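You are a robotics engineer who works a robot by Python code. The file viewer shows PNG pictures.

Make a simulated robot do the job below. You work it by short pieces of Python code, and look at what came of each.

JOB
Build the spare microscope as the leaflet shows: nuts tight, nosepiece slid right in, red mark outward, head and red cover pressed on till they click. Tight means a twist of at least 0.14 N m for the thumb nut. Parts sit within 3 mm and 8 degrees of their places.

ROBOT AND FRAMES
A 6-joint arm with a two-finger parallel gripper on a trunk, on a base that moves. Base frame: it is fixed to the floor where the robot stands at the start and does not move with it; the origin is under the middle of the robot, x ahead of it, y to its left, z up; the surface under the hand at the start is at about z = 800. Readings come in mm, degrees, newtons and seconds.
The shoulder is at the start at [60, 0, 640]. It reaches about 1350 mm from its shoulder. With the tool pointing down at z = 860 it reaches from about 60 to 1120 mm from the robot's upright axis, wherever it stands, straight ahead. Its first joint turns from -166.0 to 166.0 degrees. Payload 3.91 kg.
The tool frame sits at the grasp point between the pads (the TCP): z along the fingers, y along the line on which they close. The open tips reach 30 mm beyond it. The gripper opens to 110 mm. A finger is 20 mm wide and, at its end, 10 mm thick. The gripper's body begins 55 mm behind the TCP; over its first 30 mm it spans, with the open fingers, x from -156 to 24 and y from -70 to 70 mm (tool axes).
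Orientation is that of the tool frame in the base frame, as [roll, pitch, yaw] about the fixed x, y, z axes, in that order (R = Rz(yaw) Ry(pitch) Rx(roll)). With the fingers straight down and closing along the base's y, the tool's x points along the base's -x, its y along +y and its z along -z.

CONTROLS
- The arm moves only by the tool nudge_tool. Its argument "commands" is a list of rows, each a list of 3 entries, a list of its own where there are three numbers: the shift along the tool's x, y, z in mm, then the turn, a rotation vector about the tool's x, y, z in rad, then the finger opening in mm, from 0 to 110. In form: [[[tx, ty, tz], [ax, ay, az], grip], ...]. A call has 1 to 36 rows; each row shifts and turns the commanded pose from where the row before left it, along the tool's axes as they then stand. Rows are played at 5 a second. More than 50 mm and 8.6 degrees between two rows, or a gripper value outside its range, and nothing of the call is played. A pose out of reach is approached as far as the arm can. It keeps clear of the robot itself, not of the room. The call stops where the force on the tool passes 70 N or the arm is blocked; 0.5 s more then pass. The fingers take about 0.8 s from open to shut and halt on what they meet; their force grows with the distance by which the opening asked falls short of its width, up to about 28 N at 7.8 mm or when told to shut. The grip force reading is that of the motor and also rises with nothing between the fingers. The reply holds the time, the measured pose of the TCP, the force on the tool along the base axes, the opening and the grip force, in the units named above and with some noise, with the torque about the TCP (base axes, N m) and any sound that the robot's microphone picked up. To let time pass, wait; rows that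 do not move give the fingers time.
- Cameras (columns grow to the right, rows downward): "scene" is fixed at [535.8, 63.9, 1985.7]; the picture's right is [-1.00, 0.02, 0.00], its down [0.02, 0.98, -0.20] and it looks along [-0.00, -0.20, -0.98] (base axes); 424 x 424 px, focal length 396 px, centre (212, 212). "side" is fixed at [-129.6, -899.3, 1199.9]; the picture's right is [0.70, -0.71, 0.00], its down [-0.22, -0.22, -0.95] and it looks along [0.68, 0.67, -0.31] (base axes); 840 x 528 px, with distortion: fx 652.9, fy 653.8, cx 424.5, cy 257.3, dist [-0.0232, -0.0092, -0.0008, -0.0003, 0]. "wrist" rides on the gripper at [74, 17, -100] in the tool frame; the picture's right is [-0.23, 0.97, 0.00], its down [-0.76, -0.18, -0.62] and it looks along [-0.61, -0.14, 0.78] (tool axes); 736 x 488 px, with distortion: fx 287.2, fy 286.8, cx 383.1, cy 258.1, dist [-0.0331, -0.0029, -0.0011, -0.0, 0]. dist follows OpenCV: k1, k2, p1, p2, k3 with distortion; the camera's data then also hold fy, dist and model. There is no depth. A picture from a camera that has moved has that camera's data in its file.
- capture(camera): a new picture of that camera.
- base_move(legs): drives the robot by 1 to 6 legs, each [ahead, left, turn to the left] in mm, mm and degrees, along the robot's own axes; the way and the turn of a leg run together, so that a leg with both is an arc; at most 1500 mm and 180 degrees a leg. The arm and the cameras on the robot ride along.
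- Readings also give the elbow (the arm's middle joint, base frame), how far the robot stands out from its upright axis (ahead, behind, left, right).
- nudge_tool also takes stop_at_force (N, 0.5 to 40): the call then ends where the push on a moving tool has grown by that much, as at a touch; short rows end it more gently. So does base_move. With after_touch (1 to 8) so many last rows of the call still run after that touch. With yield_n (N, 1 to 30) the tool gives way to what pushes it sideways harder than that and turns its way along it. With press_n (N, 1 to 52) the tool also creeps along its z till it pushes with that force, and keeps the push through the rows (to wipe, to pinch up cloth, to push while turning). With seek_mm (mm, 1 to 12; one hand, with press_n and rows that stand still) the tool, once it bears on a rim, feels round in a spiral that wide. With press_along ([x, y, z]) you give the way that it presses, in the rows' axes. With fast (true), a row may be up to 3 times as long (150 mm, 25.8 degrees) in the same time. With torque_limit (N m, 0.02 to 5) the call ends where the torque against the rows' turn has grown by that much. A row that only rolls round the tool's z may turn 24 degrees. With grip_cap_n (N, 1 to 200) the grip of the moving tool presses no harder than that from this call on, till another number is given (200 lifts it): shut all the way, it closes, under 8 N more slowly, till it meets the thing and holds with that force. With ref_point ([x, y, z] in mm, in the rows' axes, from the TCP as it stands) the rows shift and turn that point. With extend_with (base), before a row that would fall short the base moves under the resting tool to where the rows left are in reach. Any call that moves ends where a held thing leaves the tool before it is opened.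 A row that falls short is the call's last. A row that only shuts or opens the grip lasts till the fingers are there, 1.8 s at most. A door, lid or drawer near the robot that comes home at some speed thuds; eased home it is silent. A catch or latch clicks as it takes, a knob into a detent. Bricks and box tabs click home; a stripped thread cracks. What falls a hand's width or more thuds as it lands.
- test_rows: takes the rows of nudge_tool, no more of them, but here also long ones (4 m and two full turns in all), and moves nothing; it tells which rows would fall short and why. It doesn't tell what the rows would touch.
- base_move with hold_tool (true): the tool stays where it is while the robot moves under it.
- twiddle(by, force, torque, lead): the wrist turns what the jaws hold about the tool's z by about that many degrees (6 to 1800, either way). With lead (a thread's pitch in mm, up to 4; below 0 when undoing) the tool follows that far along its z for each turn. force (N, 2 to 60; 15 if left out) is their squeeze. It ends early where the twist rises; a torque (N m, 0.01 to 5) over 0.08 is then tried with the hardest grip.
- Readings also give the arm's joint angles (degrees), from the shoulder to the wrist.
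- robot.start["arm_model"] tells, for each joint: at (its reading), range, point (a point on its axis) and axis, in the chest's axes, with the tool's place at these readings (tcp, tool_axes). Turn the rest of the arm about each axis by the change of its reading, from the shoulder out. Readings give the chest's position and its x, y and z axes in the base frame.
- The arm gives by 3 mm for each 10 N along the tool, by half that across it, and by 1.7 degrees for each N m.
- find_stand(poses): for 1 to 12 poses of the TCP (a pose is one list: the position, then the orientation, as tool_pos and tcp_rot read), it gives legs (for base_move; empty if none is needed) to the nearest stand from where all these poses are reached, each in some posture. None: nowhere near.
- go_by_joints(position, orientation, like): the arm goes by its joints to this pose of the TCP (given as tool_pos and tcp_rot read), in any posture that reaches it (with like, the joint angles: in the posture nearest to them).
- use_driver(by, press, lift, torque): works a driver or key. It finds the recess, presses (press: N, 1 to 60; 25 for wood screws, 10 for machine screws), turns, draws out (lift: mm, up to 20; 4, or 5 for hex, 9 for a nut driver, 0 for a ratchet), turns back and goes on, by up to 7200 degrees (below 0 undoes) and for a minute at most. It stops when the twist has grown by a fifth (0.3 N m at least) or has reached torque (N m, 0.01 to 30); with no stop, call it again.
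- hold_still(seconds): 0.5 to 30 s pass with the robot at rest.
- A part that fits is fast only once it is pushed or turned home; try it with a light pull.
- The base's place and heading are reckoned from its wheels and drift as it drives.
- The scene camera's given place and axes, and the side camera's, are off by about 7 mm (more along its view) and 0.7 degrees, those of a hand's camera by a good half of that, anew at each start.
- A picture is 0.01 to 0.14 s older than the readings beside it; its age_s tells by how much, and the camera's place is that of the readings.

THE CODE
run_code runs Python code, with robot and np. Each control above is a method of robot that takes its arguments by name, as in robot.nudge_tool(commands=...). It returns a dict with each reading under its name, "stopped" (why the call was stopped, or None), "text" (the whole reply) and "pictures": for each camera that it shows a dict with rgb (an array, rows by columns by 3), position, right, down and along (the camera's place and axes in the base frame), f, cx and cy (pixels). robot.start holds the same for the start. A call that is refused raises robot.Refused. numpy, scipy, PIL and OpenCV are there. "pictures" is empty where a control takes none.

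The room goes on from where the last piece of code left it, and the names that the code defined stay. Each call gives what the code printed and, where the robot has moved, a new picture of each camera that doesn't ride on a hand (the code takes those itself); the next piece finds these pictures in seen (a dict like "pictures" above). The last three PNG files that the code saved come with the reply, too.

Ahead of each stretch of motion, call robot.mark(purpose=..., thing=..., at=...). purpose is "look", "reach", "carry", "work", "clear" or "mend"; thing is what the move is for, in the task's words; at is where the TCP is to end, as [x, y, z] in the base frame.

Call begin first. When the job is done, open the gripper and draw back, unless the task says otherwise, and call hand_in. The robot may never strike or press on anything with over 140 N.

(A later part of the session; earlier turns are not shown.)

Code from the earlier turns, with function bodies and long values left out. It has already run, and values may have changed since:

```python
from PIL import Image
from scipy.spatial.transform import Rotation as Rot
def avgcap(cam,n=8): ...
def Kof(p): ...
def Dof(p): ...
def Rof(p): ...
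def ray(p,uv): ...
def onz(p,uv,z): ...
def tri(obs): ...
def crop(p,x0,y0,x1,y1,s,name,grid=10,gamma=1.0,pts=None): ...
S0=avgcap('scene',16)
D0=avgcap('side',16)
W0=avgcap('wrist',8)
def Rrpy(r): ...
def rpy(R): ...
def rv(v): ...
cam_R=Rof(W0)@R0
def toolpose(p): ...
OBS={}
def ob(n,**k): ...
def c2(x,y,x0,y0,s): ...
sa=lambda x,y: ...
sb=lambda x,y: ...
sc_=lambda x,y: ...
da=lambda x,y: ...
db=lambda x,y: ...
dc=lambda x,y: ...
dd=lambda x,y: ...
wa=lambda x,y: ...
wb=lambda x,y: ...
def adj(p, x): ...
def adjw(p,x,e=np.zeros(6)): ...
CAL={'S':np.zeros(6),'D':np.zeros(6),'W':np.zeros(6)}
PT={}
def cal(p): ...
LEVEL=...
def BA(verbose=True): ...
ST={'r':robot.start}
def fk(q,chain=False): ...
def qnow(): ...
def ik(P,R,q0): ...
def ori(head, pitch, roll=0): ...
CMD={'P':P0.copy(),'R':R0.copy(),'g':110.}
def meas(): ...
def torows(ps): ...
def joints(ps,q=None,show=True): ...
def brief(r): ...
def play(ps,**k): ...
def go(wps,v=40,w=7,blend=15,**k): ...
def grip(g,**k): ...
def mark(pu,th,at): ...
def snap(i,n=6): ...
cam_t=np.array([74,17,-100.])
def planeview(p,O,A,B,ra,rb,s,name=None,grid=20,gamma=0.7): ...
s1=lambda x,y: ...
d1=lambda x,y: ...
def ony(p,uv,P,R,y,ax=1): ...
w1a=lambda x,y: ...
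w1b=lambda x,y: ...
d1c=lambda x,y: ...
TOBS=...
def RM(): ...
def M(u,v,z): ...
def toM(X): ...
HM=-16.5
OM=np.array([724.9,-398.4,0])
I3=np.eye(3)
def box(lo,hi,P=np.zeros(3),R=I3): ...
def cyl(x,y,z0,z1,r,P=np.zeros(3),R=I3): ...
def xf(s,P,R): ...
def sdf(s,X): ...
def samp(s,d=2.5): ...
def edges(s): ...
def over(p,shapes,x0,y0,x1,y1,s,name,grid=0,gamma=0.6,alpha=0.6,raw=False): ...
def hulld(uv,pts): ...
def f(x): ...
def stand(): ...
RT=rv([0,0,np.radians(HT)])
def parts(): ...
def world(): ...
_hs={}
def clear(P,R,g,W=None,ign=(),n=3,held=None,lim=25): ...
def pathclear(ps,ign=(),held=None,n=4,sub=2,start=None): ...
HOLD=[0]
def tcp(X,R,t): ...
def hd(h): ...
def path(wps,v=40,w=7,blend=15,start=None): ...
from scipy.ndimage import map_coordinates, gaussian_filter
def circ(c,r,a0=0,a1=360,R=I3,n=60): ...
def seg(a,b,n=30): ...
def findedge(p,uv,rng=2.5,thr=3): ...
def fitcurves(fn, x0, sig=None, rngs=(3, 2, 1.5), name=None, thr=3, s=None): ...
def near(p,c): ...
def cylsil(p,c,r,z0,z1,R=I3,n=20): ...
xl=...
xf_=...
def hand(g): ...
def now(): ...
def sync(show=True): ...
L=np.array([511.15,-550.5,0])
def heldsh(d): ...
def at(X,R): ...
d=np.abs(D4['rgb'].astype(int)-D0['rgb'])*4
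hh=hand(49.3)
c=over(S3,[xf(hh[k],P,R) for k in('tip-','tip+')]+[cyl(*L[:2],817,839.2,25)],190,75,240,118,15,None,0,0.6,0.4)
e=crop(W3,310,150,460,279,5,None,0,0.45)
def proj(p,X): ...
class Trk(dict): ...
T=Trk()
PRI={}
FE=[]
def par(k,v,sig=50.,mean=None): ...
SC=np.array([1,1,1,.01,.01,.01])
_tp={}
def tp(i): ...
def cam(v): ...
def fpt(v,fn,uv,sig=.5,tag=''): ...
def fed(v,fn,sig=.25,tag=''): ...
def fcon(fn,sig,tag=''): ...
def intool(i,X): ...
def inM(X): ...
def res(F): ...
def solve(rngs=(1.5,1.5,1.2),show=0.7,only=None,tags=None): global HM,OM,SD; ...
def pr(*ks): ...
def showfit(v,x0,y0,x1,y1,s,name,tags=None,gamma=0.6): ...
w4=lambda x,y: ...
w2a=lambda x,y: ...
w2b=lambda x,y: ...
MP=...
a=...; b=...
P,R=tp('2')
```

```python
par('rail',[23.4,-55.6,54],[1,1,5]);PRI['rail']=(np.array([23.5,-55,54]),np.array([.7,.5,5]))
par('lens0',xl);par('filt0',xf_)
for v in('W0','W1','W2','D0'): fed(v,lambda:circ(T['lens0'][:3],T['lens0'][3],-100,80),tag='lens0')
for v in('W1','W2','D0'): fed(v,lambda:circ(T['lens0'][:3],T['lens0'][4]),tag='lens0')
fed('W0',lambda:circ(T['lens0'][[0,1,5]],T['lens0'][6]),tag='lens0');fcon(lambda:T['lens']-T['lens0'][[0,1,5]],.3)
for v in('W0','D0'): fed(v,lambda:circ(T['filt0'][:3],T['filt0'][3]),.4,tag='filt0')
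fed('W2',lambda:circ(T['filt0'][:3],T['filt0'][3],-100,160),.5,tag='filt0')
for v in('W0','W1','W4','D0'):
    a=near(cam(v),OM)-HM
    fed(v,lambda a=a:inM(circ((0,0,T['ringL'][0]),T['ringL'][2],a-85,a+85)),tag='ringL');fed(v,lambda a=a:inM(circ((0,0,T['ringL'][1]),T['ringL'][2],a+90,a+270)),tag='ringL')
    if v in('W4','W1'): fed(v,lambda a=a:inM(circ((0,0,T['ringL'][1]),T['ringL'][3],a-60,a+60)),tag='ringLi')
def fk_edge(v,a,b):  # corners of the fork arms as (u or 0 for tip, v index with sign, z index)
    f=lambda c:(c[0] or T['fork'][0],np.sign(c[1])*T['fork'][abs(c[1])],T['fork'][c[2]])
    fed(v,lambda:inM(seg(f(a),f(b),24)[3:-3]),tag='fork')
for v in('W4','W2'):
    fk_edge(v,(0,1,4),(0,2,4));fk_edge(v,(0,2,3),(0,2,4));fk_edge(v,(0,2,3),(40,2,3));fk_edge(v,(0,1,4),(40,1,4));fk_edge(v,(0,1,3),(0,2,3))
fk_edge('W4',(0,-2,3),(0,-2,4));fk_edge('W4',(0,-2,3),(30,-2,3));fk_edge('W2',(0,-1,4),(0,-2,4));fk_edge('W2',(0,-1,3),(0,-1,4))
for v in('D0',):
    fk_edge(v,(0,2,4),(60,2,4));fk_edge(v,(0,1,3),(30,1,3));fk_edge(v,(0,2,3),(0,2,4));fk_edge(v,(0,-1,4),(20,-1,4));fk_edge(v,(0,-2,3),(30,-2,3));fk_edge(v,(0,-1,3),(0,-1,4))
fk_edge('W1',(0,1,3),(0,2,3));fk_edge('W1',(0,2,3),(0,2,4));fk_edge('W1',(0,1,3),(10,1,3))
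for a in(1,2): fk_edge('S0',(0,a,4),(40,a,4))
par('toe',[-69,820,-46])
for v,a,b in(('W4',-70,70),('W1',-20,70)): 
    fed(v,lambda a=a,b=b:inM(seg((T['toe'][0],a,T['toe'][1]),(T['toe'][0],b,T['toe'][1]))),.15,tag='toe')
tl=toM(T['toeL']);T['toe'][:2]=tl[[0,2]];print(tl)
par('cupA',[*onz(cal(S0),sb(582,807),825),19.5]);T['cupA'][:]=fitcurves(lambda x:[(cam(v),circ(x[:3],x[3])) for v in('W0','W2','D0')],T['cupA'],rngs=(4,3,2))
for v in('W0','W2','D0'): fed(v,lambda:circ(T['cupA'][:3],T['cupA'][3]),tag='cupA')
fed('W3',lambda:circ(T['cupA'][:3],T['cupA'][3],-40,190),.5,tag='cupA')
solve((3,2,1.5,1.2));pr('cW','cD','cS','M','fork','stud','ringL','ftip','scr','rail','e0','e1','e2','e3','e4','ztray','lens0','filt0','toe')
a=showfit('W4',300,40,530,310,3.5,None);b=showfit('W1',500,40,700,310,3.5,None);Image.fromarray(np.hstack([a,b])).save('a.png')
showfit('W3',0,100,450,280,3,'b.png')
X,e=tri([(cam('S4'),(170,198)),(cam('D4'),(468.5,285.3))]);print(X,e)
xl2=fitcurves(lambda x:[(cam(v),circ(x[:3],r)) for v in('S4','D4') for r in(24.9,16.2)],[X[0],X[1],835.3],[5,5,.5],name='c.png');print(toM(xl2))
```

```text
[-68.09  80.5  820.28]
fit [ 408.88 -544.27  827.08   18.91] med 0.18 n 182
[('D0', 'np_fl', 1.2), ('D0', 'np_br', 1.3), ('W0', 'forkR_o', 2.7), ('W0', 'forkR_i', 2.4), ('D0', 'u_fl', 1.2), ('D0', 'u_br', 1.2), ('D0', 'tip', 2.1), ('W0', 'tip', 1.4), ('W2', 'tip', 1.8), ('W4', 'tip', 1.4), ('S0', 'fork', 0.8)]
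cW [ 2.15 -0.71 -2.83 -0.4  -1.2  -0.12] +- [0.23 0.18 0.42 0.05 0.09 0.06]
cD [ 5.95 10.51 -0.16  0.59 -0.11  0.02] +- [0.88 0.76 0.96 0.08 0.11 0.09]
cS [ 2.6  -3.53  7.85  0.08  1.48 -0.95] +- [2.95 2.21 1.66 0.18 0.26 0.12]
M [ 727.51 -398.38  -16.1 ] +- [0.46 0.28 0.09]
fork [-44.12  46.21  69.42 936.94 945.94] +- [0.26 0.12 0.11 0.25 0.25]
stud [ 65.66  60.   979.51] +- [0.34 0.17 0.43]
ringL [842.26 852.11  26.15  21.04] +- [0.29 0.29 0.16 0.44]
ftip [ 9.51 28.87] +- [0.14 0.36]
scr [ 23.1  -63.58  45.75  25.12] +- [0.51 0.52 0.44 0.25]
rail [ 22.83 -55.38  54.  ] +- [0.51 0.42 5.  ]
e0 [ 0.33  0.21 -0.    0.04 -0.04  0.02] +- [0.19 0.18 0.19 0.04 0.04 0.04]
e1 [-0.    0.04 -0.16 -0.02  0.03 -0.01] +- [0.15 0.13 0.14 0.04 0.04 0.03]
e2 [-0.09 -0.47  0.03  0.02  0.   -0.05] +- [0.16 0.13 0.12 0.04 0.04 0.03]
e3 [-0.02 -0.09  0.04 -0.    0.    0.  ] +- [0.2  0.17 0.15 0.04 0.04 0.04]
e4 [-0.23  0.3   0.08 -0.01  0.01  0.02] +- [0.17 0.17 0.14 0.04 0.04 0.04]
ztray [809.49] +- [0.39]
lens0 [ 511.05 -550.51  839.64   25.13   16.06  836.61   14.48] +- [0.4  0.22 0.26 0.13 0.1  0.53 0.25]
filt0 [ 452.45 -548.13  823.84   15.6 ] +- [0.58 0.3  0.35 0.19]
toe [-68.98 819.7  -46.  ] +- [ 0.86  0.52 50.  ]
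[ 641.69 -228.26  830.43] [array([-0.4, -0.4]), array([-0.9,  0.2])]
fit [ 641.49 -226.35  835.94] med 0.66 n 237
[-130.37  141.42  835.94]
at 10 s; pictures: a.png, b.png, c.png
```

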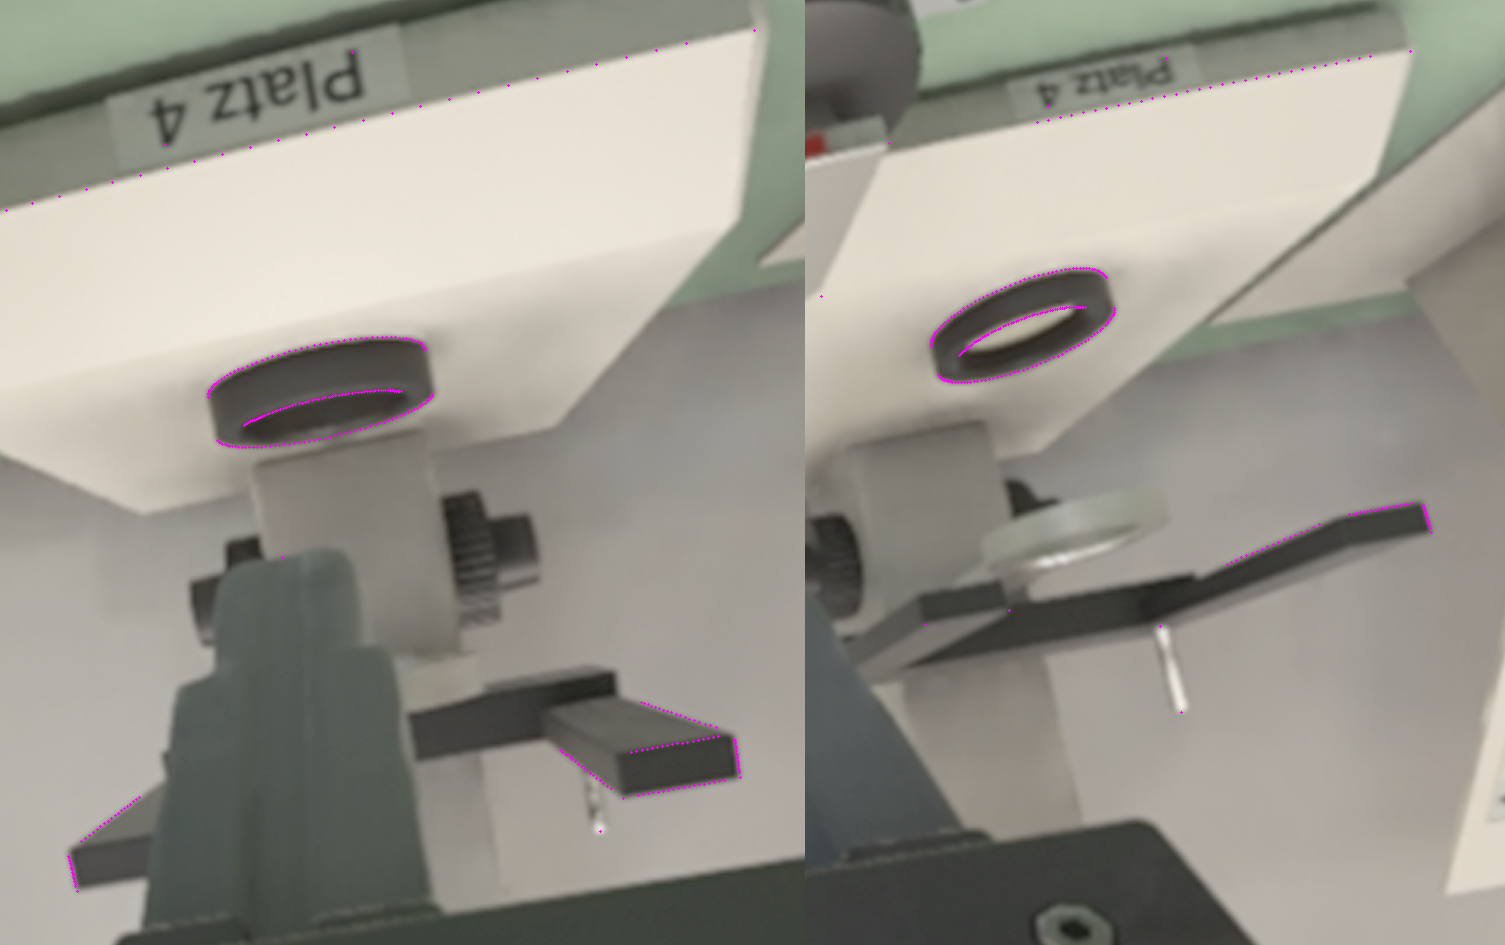

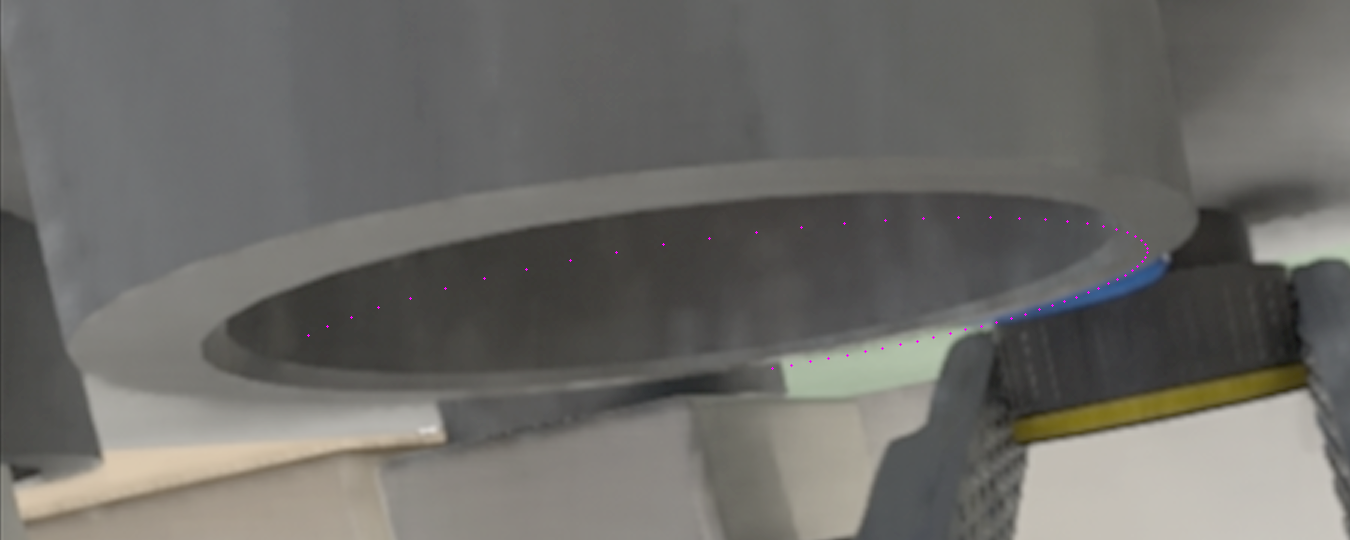

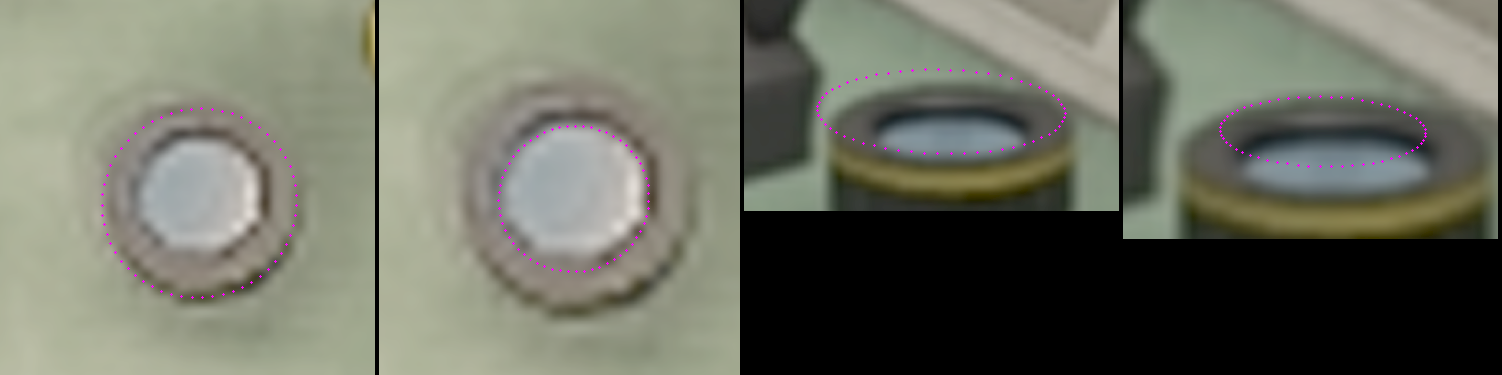

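```python
FE[:]=[F for F in FE if not(F['tag']=='cupA' and F['v']=='W3') and not(F['v']=='W0' and F['tag'].startswith('forkR'))]
ESIG=[.7]*3+[.1]*3
for k in T:
    if k[0]=='e' and k[1:].isdigit(): PRI[k]=(np.zeros(6),np.array(ESIG))
def tp(i):
    k=f'e{i}';i=str(i)
    if k not in T: par(k,np.zeros(6),ESIG)
    if i not in _tp: _tp[i]=toolpose(globals()[f'W{i}'])
    P,R=_tp[i];e=T[k]*SC;return P+e[:3],rv(e[3:])@R
def fonc(v,fn,pts,sig=.7,tag=''):   # picked pixels that lie on a projected curve
    pts=np.array(pts,float)
    def g():
        uv=proj(cam(v),fn());k=np.clip(np.linalg.norm(uv[None]-pts[:,None],axis=2).argmin(1),1,len(uv)-2);t=uv[k+1]-uv[k-1];t/=np.linalg.norm(t,axis=1)[:,None];d=pts-uv[k]
        return d[:,0]*t[:,1]-d[:,1]*t[:,0]
    fcon(g,sig,tag)
w3=lambda x,y:c2(x,y,0,100,3)
fonc('W3',lambda:circ(T['cupA'][:3],T['cupA'][3],-130,110,n=600),[w3(*a) for a in[(226,328),(300,365),(450,373),(650,362),(850,330),(1000,290),(1080,258),(1110,236)]],1.5,'cupA3')
solve((2,2,1.5,1.2));pr('cW','cD','cS','M','fork','stud','ringL','ftip','scr','rail','e0','e1','e2','e3','e4','ztray','lens0','filt0','toe','cupA')
cs=[cam('S4'),cam('D4')]
xl2=fitcurves(lambda x:[(c,circ(x[:3],r)) for c in cs for r in(25.1,16.2)]+cylsil(cs[1],x[:3],25,-18,-5),[641.7,-228.3,833],[5,5,3],name='c.png',rngs=(1.5,1.5,1));print(toM(xl2))
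```

```text
[('D0', 'u_fl', 1.2), ('D0', 'u_br', 1.3), ('D0', 'tip', 1.8), ('W0', 'tip', 1.3), ('W2', 'tip', 1.7), ('W4', 'tip', 1.4), (None, 'cupA3', 5.1)]
cW [ 1.7  -0.73 -2.14 -0.4  -0.94 -0.12] +- [0.27 0.26 0.49 0.1  0.12 0.11]
cD [ 6.46  9.64 -0.44  0.58 -0.04  0.04] +- [1.34 1.22 1.13 0.09 0.12 0.15]
cS [ 3.5  -3.05  7.75  0.05  1.5  -0.93] +- [3.03 2.37 2.18 0.18 0.26 0.16]
M [ 728.43 -398.56  -16.12] +- [0.79 0.53 0.12]
fork [-43.97  46.34  69.61 935.87 944.95] +- [0.29 0.14 0.16 0.46 0.45]
stud [ 65.76  60.01 978.27] +- [0.34 0.17 0.59]
ringL [840.92 850.71  26.22  20.81] +- [0.51 0.51 0.16 0.44]
ftip [ 9.5  29.47] +- [0.14 0.4 ]
scr [ 22.82 -62.8   45.7   25.1 ] +- [0.58 0.6  0.5  0.29]
rail [ 23.21 -55.17  54.  ] +- [0.53 0.43 5.  ]
e0 [ 1.7  -0.25 -0.17  0.07 -0.1   0.05] +- [0.52 0.5  0.56 0.09 0.09 0.08]
e1 [-0.2  -0.07 -0.13 -0.05  0.04 -0.03] +- [0.37 0.36 0.36 0.08 0.08 0.07]
e2 [-0.76 -0.79 -0.41  0.05 -0.03 -0.07] +- [0.39 0.35 0.36 0.08 0.08 0.07]
e3 [-0.13  0.46  1.06  0.01  0.02 -0.01] +- [0.56 0.48 0.41 0.1  0.1  0.1 ]
e4 [-0.76  0.55 -0.44 -0.03  0.06  0.02] +- [0.47 0.48 0.38 0.07 0.09 0.09]
ztray [808.37] +- [0.57]
lens0 [ 511.62 -550.97  838.71   25.15   16.09  835.66   14.46] +- [0.57 0.4  0.46 0.13 0.11 0.65 0.25]
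filt0 [ 452.99 -548.67  823.12   15.41] +- [0.69 0.45 0.52 0.18]
toe [-68.78 818.18 -46.  ] +- [ 0.92  0.7  50.  ]
cupA [ 409.01 -544.88  826.45   18.99] +- [0.56 0.41 0.5  0.1 ]
fit [ 642.79 -229.04  831.95] med 0.25 n 274
[-129.34  139.08  831.95]
at 10 s; pictures: c.png
```

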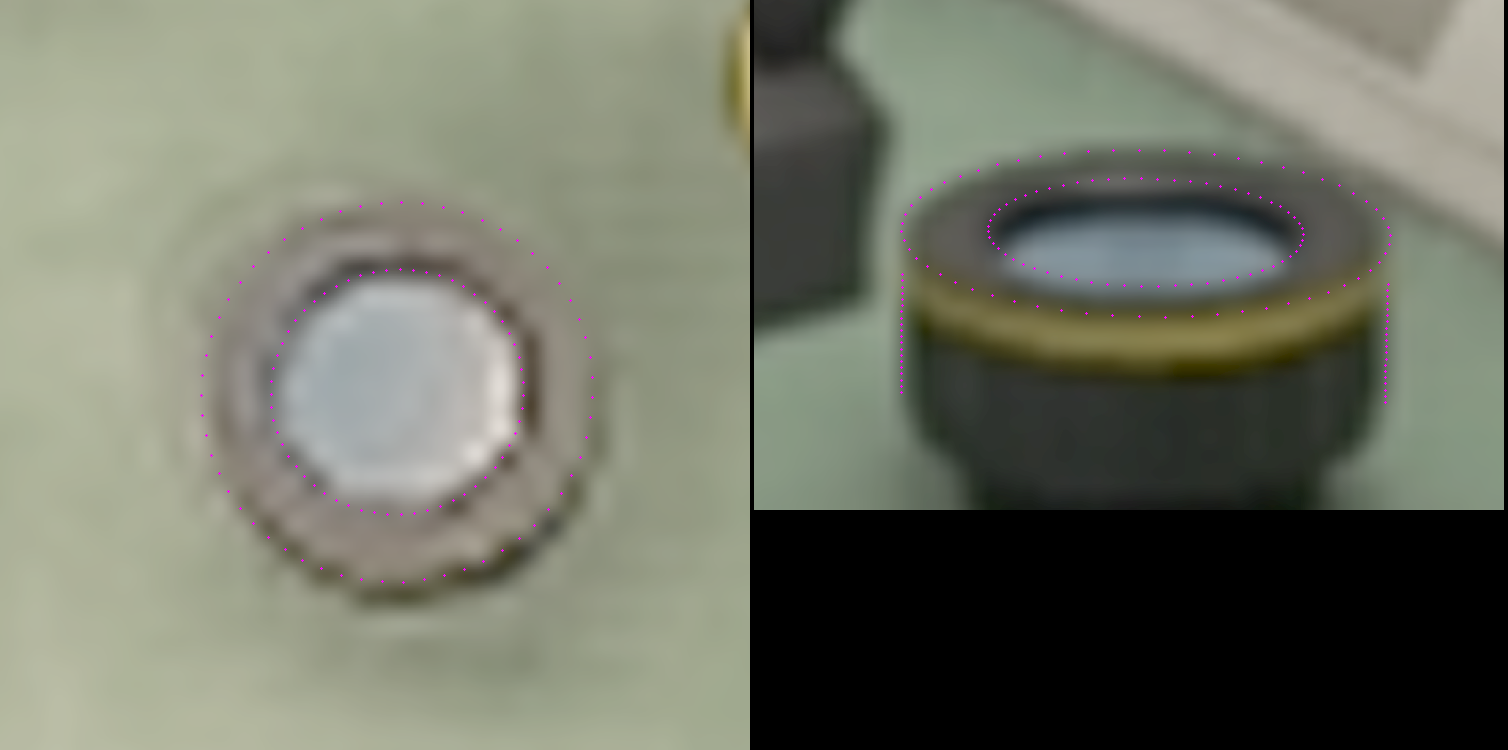

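```python
_campose=toolpose
def setpose(p,pos,rot):
    P,R=_campose(p);R2=Rrpy(rot);p['pose']=(0.75*np.array(pos)+0.25*P,R@rv(0.4*Rot.from_matrix(R.T@R2).as_rotvec()));p['read']=(pos,rot)
def toolpose(p): return p['pose']
for p,a,b in[(W0,[386.3,-561.5,1190.9],[179.8,-0.1,179.9]),(W1,[468.4,-534.4,971.8],[-179.8,45.2,165.2]),(W2,[470.4,-545.4,875.2],[-179.5,57.2,171.9]),(W3,[495.9,-550.5,842.6],[179.8,57.0,171.9]),(W4,[610.1,-372.7,912.1],[-179.1,58.6,166.0])]: setpose(p,a,b)
_tp.clear();ESIG=[.5]*3+[.1]*3
for k in T:
    if k[0]=='e' and k[1:].isdigit(): PRI[k]=(np.zeros(6),np.array(ESIG));p=globals()['W'+k[1:]];T[k][:3]-=p['pose'][0]-_campose(p)[0]
def snap(i,n=5):
    for k,c in (('S','scene'),('D','side'),('W','wrist')): globals()[f'{k}{i}']=avgcap(c,n)
    setpose(globals()[f'W{i}'],ST['r']['tool_pos'],ST['r']['tcp_rot'])
def now():
    p=robot.capture(camera='wrist')['pictures']['wrist'];setpose(p,ST['r']['tool_pos'],ST['r']['tcp_rot']);return p['pose']
solve((2,1.5,1.2));pr('cW','M','fork','ringL','e0','e1','e2','e3','e4','ztray')
cs=[cam('S4'),cam('D4')]
xl2=fitcurves(lambda x:[(c,circ(x[:3],r)) for c in cs for r in(25.1,16.2)]+cylsil(cs[1],x[:3],25,-18,-5),xl2,[5,5,3],rngs=(1.5,1.5,1))
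PT['nutA']=tri([(cs[0],(188.3,183.8)),(cs[1],(466.2,309))])[0];print(PT['nutA']);T['nutA0']=T.pop('nutA');FE[:]=[F for F in FE if F['tag']!='nutA' and not(F['tag']=='lev' and F['fn'].__defaults__[0]=='nutA')]
_hand2=hand
def hand(g):
    H=_hand2(g)
    for s,n in((1,'+'),(-1,'-')):
        H['tip'+n]=box((-10,s*g/2,2),(10,s*(g/2+10),30));H['fin'+n]=box((-10,s*g/2,-45),(10,s*(g/2+14),2));H['car'+n]=box((-12,s*(g/2-1),-60),(12,s*(g/2+15),-45))
    H['rail']=box((-24,-55,-77),(24,55,-55));H['body']=box((-26,-55,-108),(26,55,-75));H['flange']=cyl(0,0,-165,-105,40);return H
_hs.clear()
_parts1=parts
def parts():
    Q=_parts1();Q['table']=box((0,-900,772),(570,760,802.3),M(-384,0,0),RT);return Q
L=xl2*[1,1,0];zb=xl2[2]-30;h=4;R=ori(h,32);Pg=tcp(L+hd(h)*10+[0,0,zb+4.5],R,(10,0,30));Pp=Pg-hd(h)*25+[0,0,38]
sync();ps=path([(Pp+[-5,-45,22],ori(-4,32),70),(Pp,R,70)],v=30,blend=40);print(pathclear(ps));joints(ps)
mark('mend','field lens',Pg)
r=play(ps);sync();snap(5)
cs=[cam('W5'),cam('S4'),cam('D4')]
xl3=fitcurves(lambda x:[(c,circ(x[:3],r)) for c in cs for r in(25.1,16.2)]+cylsil(cs[2],x[:3],25,-18,-5)+cylsil(cs[0],x[:3],25,-18,-5),xl2,[5,5,3],rngs=(2.5,1.5,1),name='b.png')
crop(W5['rgb'][::-1,::-1].copy(),0,130,736,488,2.2,'a.png',0,0.9);
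```

```text
[('D0', 'u_fr', 1.2), ('D0', 'u_fl', 1.3), ('D0', 'u_br', 1.3), ('D0', 'tip', 1.8), ('W0', 'tip', 1.3), ('W2', 'tip', 1.7), ('W4', 'tip', 1.4), (None, 'cupA3', 5.0)]
cW [ 1.71 -0.67 -2.13 -0.38 -0.92 -0.08] +- [0.26 0.24 0.47 0.09 0.11 0.1 ]
M [ 728.76 -399.19  -16.14] +- [0.68 0.44 0.11]
fork [-44.01  46.37  69.62 935.36 944.46] +- [0.28 0.13 0.14 0.38 0.38]
ringL [840.38 850.13  26.24  20.63] +- [0.43 0.43 0.16 0.44]
e0 [ 0.7  -0.17  0.14  0.08 -0.1   0.05] +- [0.41 0.4  0.43 0.09 0.09 0.08]
e1 [ 0.05 -0.37 -0.03 -0.03  0.02 -0.03] +- [0.29 0.28 0.28 0.07 0.08 0.07]
e2 [ 0.    0.28 -0.08  0.    0.02 -0.04] +- [0.31 0.27 0.27 0.08 0.08 0.07]
e3 [-0.14  0.28  0.12  0.02  0.01 -0.01] +- [0.43 0.38 0.32 0.1  0.1  0.1 ]
e4 [-0.69 -0.06 -0.18  0.02  0.03  0.01] +- [0.37 0.37 0.29 0.07 0.09 0.09]
ztray [807.89] +- [0.5]
fit [ 643.11 -229.65  831.39] med 0.25 n 274
[ 586.74 -274.83  816.5 ]
sync [ 0.22 -0.01 -0.61] [-0.    0.06  0.  ] M [-121.4    -7.59  912.29] read-cam [ 0.07  0.04 -0.19]
[]
n 7 end [  33.   -8.  131.   81.   31. -102.] min [  33.   -8.  123.   76.   23. -102.] max [ 40.  -5. 131.  81.  31. -90.] step [2. 1. 2. 1. 2. 3.]
t 12.5 pos [609.0, -231.1, 865.8] rot [179.8, 58.2, -176.4] F [-0.3, 0.5, 0.4] M [0.0, -0.01, -0.02] open 70.2 gf 0.0 stop None
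    ["joints allow a turn about the tool's z of: [270.0, -70.0]"]
    err [ 0.95  1.   -2.47] [ 0.12 -0.19 -0.23]
sync [ 1.11  1.28 -2.19] [ 0.18 -0.15 -0.16] M [-161.68  128.49  866.08] read-cam [-0.17 -0.28 -0.28]
fit [ 642.95 -229.87  830.44] med 0.3 n 434
at 12 s; pictures: scene, side, b.png, a.png
```

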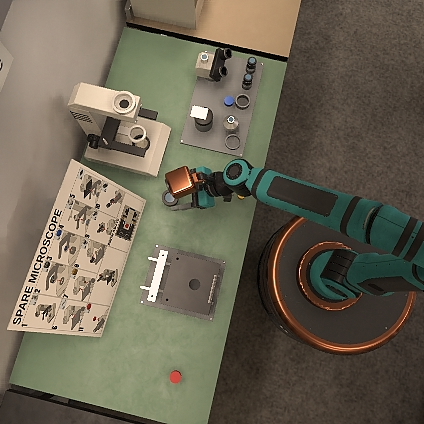

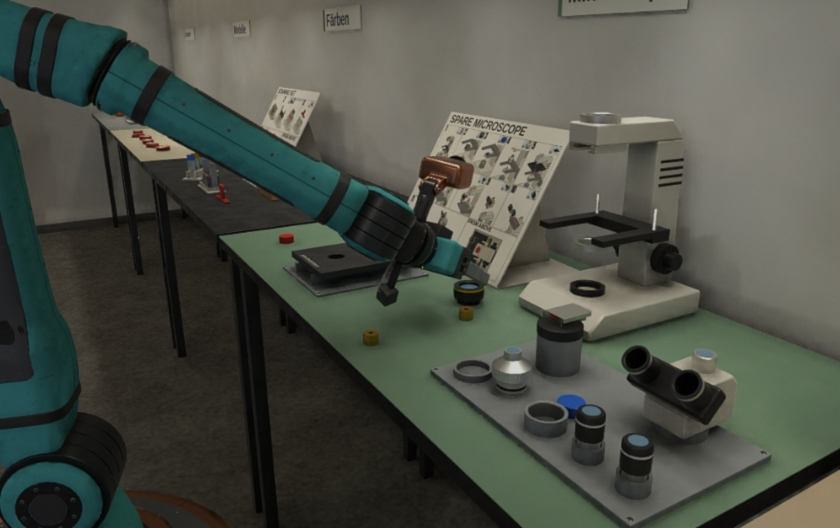

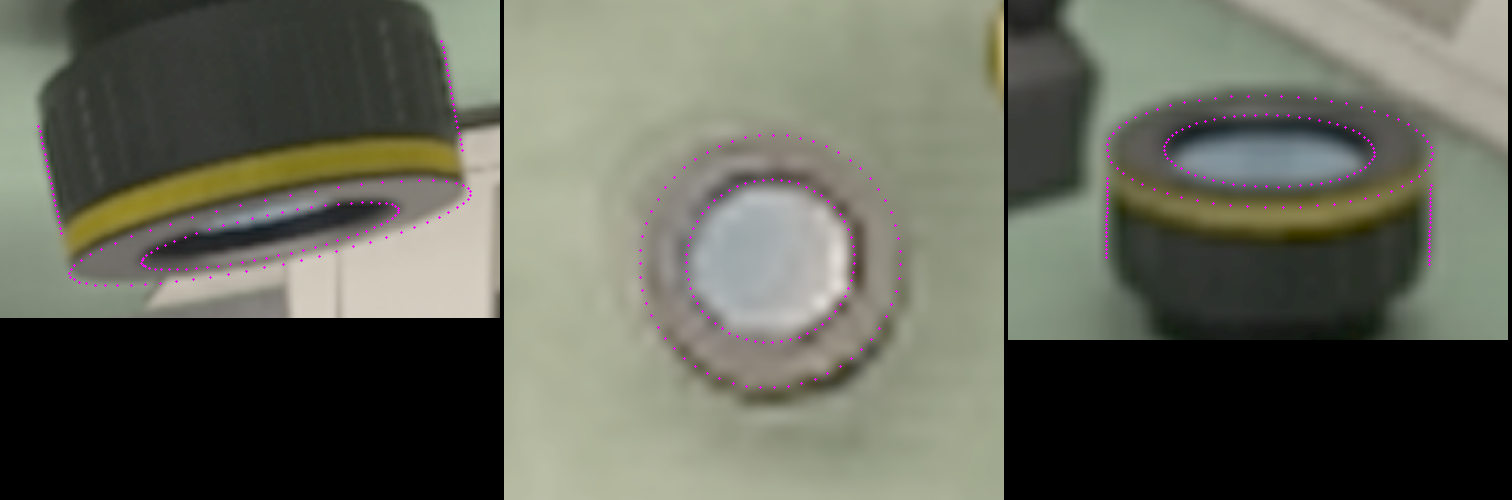

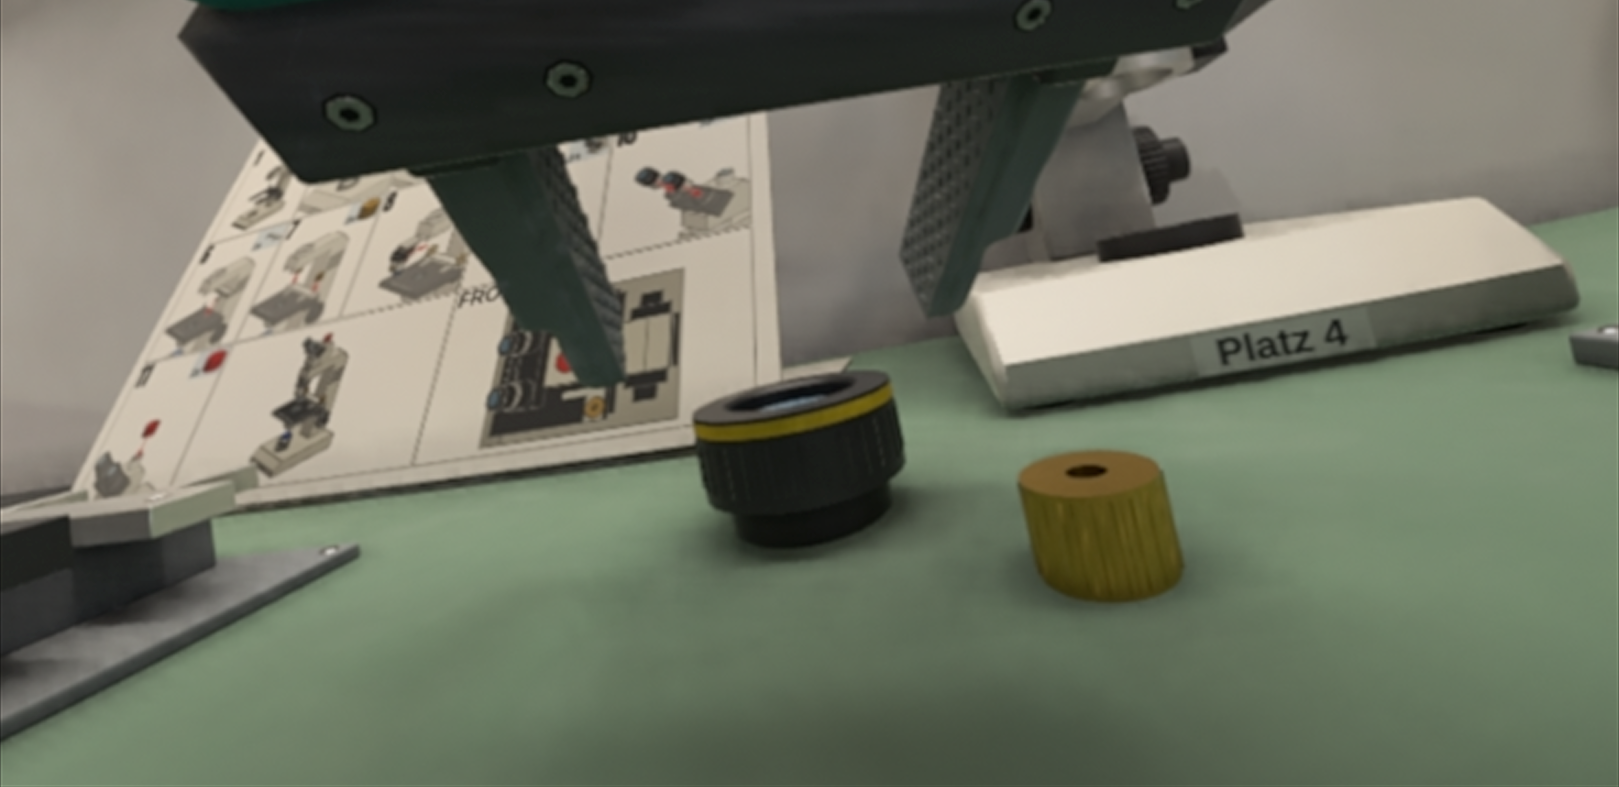

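```python
c5=cam('W5');a=near(c5,xl3)
def lensc(c,x,R=I3,a=180,top=True):
    X=np.array(x[:3]);up=R[:,2]
    o=[(c,circ(X+up*LD[0],25,a-80,a+80,R)),(c,circ(X,LD[1],a-80,a+80,R)),(c,circ(X+up*LD[2],25.2,a-70,a+70,R))]+cylsil(c,X,LD[1],1,6,R)
    return o
LD=[10,19,25]
def fn(x):
    LD[:]=x[3:6];return lensc(c5,x,I3,a)+cylsil(c5,x[:3],25,12,24)+[(c5,circ(x[:3]+[0,0,x[6]],25.1,a+90,a+270))]+cylsil(cs[2],x[:3],25,12,24)
x=fitcurves(fn,[*xl3[:2],800.4,10,19,25,30],rngs=(3,2,1.5,1),name='a.png');LD[:]=x[3:6];LX=x
L=x[:3]*[1,1,0];zb=x[2];h=4;R=ori(h,32);Pg=tcp(L+hd(h)*10+[0,0,zb+4.5],R,(10,0,30))
_parts1b=parts
def parts():
    Q=_parts1();Q['table']=box((0,-900,772),(570,760,801),M(-385,0,0),RT);return Q
ps=path([(Pg,R,62)],v=16);print(pathclear(ps))
r=play(ps);sync()
if not r['stopped'] and np.linalg.norm(r['ft_force'])<3:
    r=grip(0);snap(6,3);HOLD[0]=50
    P,R=toolpose(W6);Lc=L+[0,0,zb];Lc=Lc-R[:,1]*((Lc-P)@R[:,1]);OBJ={'t':R.T@(Lc-P),'R':R.T@rv([0,0,np.radians(h)])};print(OBJ['t'])
    mark('carry','field lens',at(M(0,0,841),ori(HM,32)))
    r=go([(CMD['P']+[-1,-4,24],None)],v=14);snap(7,3)
    Image.fromarray(np.hstack([over(p,[xf(s,*toolpose(p)) for s in heldsh({'a':cyl(0,0,0,LD[0],LD[1]),'b':cyl(0,0,LD[0],30,25)}).values()],300,150,470,290,4.5,None,0,0.5,0.4) for p in(W6,W7)])).save('b.png')
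```

```text
fit [ 642.93 -229.9   800.68    9.42   19.48   25.3    29.2 ] med 0.1 n 359
[(4.1, 'cam', 'table', 4), (4.2, 'tip+', 'table', 4), (4.2, 'tip-', 'table', 4), (18.7, 'fin-', 'nutA', 4)]
t 13.8 pos [631.3, -231.9, 830.4] rot [-179.3, 58.0, -175.5] F [-0.7, -0.2, 0.0] M [-0.01, -0.01, -0.01] open 62.2 gf 0.0 stop None
    ["joints allow a turn about the tool's z of: [280.0, -60.0]"]
    err [-1.51 -1.3   0.84] [-0.37 -0.03 -0.09]
sync [-1.39 -1.19  0.9 ] [-0.32 -0.05 -0.04] M [-140.03  133.74  830.46] read-cam [-0.12 -0.1  -0.06]
t 14.8 pos [630.9, -232.2, 830.4] rot [-179.4, 58.1, -175.2] F [-0.3, -0.2, 0.3] M [-0.07, -0.06, 0.0] open 49.1 gf 28.1 stop None
    ['mean force: [0.51, -0.34, 0.87]', "joints allow a turn about the tool's z of: [280.0, -60.0]"]
    err [-0.52 -0.4  -0.06] [ 0.01 -0.08  0.34]
[18.88  0.   26.45]
t 16.0 pos [630.7, -235.4, 854.6] rot [-179.4, 58.1, -175.4] F [0.3, 0.4, 0.1] M [0.01, 0.0, 0.01] open 49.1 gf 28.2 stop None
    ["joints allow a turn about the tool's z of: [270.0, -70.0]"]
    err [0.28 0.4  0.14] [ 0.01 -0.08  0.14]
at 16 s; pictures: scene, side, a.png, b.png
```

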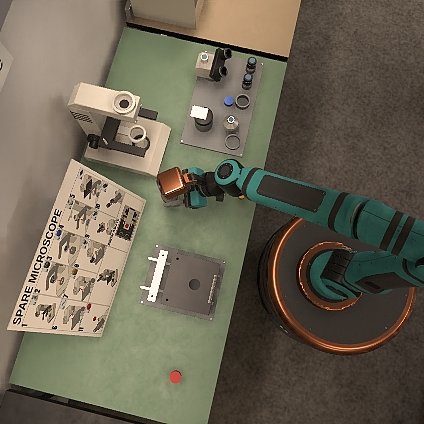

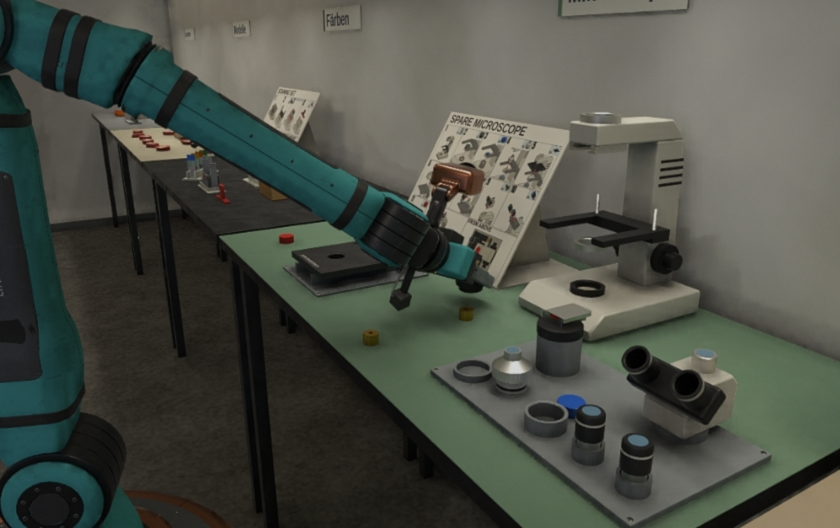

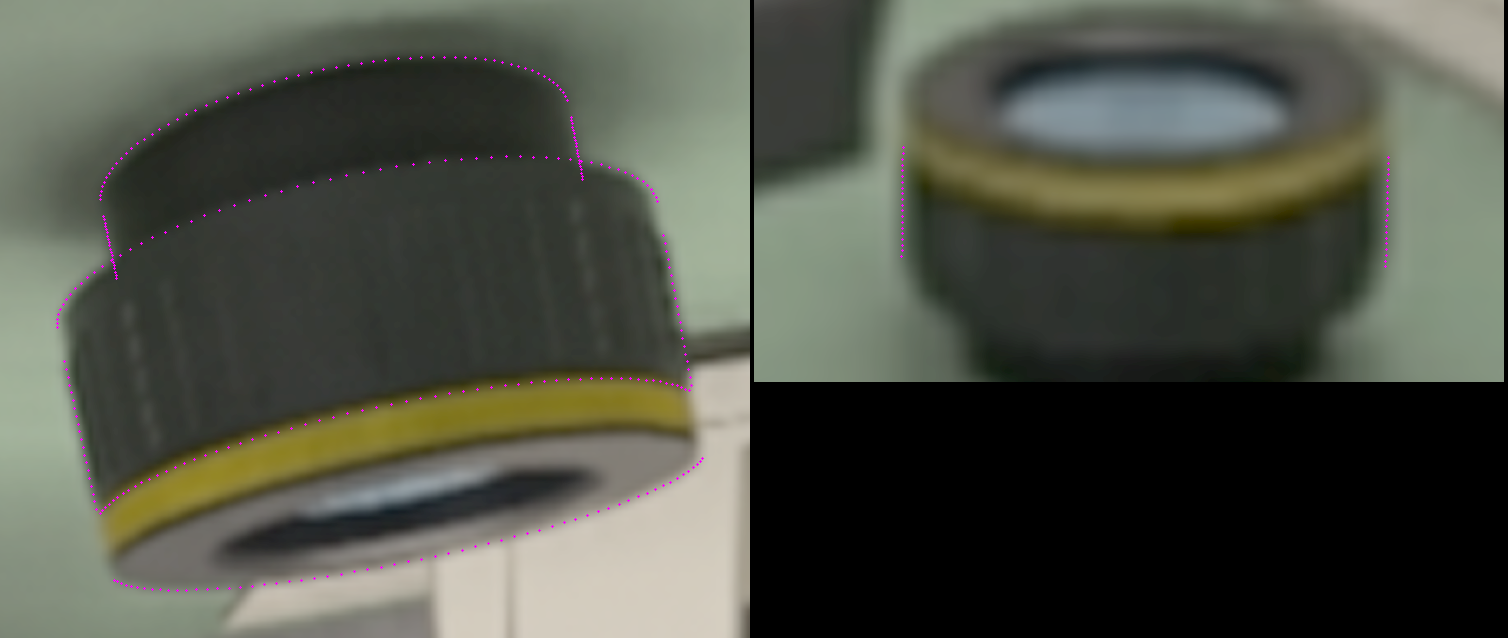

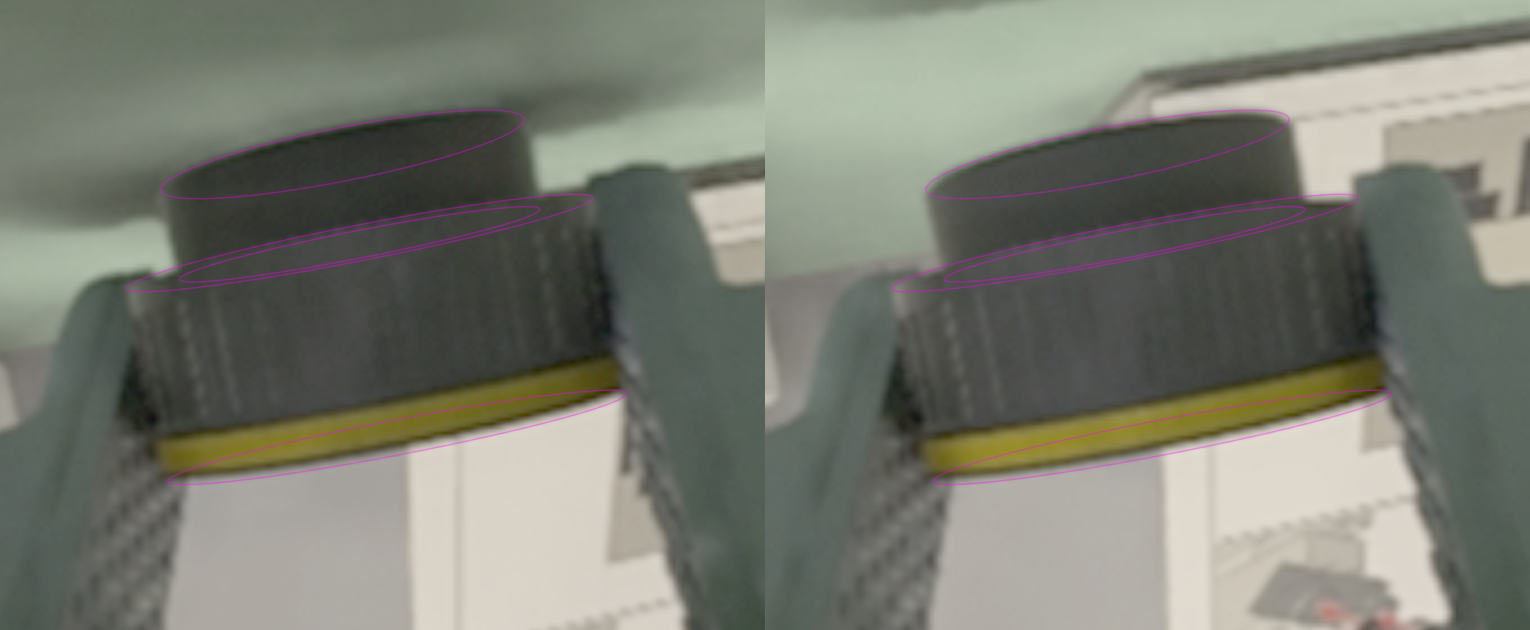

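```python
def onM(c,uv,val,ax): return ony(c,uv,OM,RM(),val,ax)
cD=cam('D0');pr('arm','ringC')
for a in[(433,293),(467,296),(329,267),(478,252),(329,228)]: print(onM(cD,da(*a),T['arm'][0],0))
_stand1=stand
def stand():
    S=_stand1();R=RM();B=lambda a,b:box(a,b,OM,R);C=lambda *a:cyl(*a,OM,R);f=T['fork']
    S.update(base=B((-46,-85,801),(160,85,840.5)),toe=B((-70,-85,801),(-46,85,832)),ringL=C(0,0,840,850.2,26.2),ringC=C(0,0,910,920.3,26),rails=B((-32,-24,1060.5),(26,24,1071)),arm=B((-32,-29,1070),(136,29,1099)),
      forkL=B((-44,46,936),(52,70,944.5)),forkR=B((-44,-70,936),(52,-46,944.5)),cross=B((52,-70,927),(88,70,944.5)))
    return S
LENS={'h_sp':cyl(0,0,0,9.6,19.5),'h_body':cyl(0,0,9.6,29.6,25)}
Rp=ori(HM+1,31.5)
print(clear(at(M(0,0,852),Rp),Rp,49,None,('ringL',),5,heldsh(LENS)))
ps=path([(at(M(-125,95,850),ori(-3,32)),ori(-3,32),0),(at(M(-95,15,856),Rp),Rp,0),(at(M(-55,0,856),Rp),Rp,0)],v=24,blend=40)
print(pathclear(ps,held=heldsh(LENS),n=8));joints(ps)
r=play(ps);sync();snap(8);P,R=toolpose(W8)
hs=[xf(s,P,R) for s in heldsh(LENS).values()]
over(W8,hs+list(stand().values()),250,80,560,320,4.5,'a.png',0,0.6,0.4)
over(D8,hs+[stand()['rails'],xf(hand(49)['copper'],P,R)],470,90,700,330,5,'b.png',0,0.6);
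```

```text
arm [ -30.69   28.68 1098.33 1110.76] +- [0.6  0.5  0.66 0.8 ]
ringC [911.5  918.89  25.5   19.  ] +- [50.    0.85 50.   50.  ]
[ -30.69  -14.61 1059.08]
[ -30.69  -26.98 1059.94]
[ -30.69   25.46 1060.74]
[ -30.69  -29.74 1071.4 ]
[ -30.69   26.4  1070.95]
[(2.8, 'copper', 'rails'), (3.8, 'clens', 'rails'), (5.3, 'rail', 'forkR'), (6.2, 'rail', 'forkL'), (11.3, 'h_sp', 'base')]
[(7.9, 'clens', 'rails', 8), (11.0, 'h_sp', 'ringL', 8), (13.0, 'copper', 'rails', 8), (13.8, 'clens', 'arm', 8), (15.5, 'h_sp', 'base', 7), (16.1, 'h_body', 'ringL', 8), (23.6, 'h_sp', 'toe', 6)]
n 9 end [ 38.   1. 120.  82.  19. -93.] min [  33.   -6.  120.   81.   19. -104.] max [ 38.   1. 129.  84.  29. -93.] step [1. 2. 2. 1. 2. 3.]
t 18.2 pos [664.3, -379.9, 887.3] rot [179.9, 58.2, 164.8] F [-0.9, 0.1, -1.0] M [-0.03, 0.03, 0.02] open 49.1 gf 28.0 stop None
    ["joints allow a turn about the tool's z of: [260.0, -80.0]"]
    err [0.62 0.69 1.38] [0.13 0.28 0.02]
sync [0.53 0.86 1.52] [0.14 0.3  0.09] M [-67.41   0.75 887.44] read-cam [ 0.09 -0.16 -0.14]
at 18 s; pictures: scene, side, a.png, b.png
```

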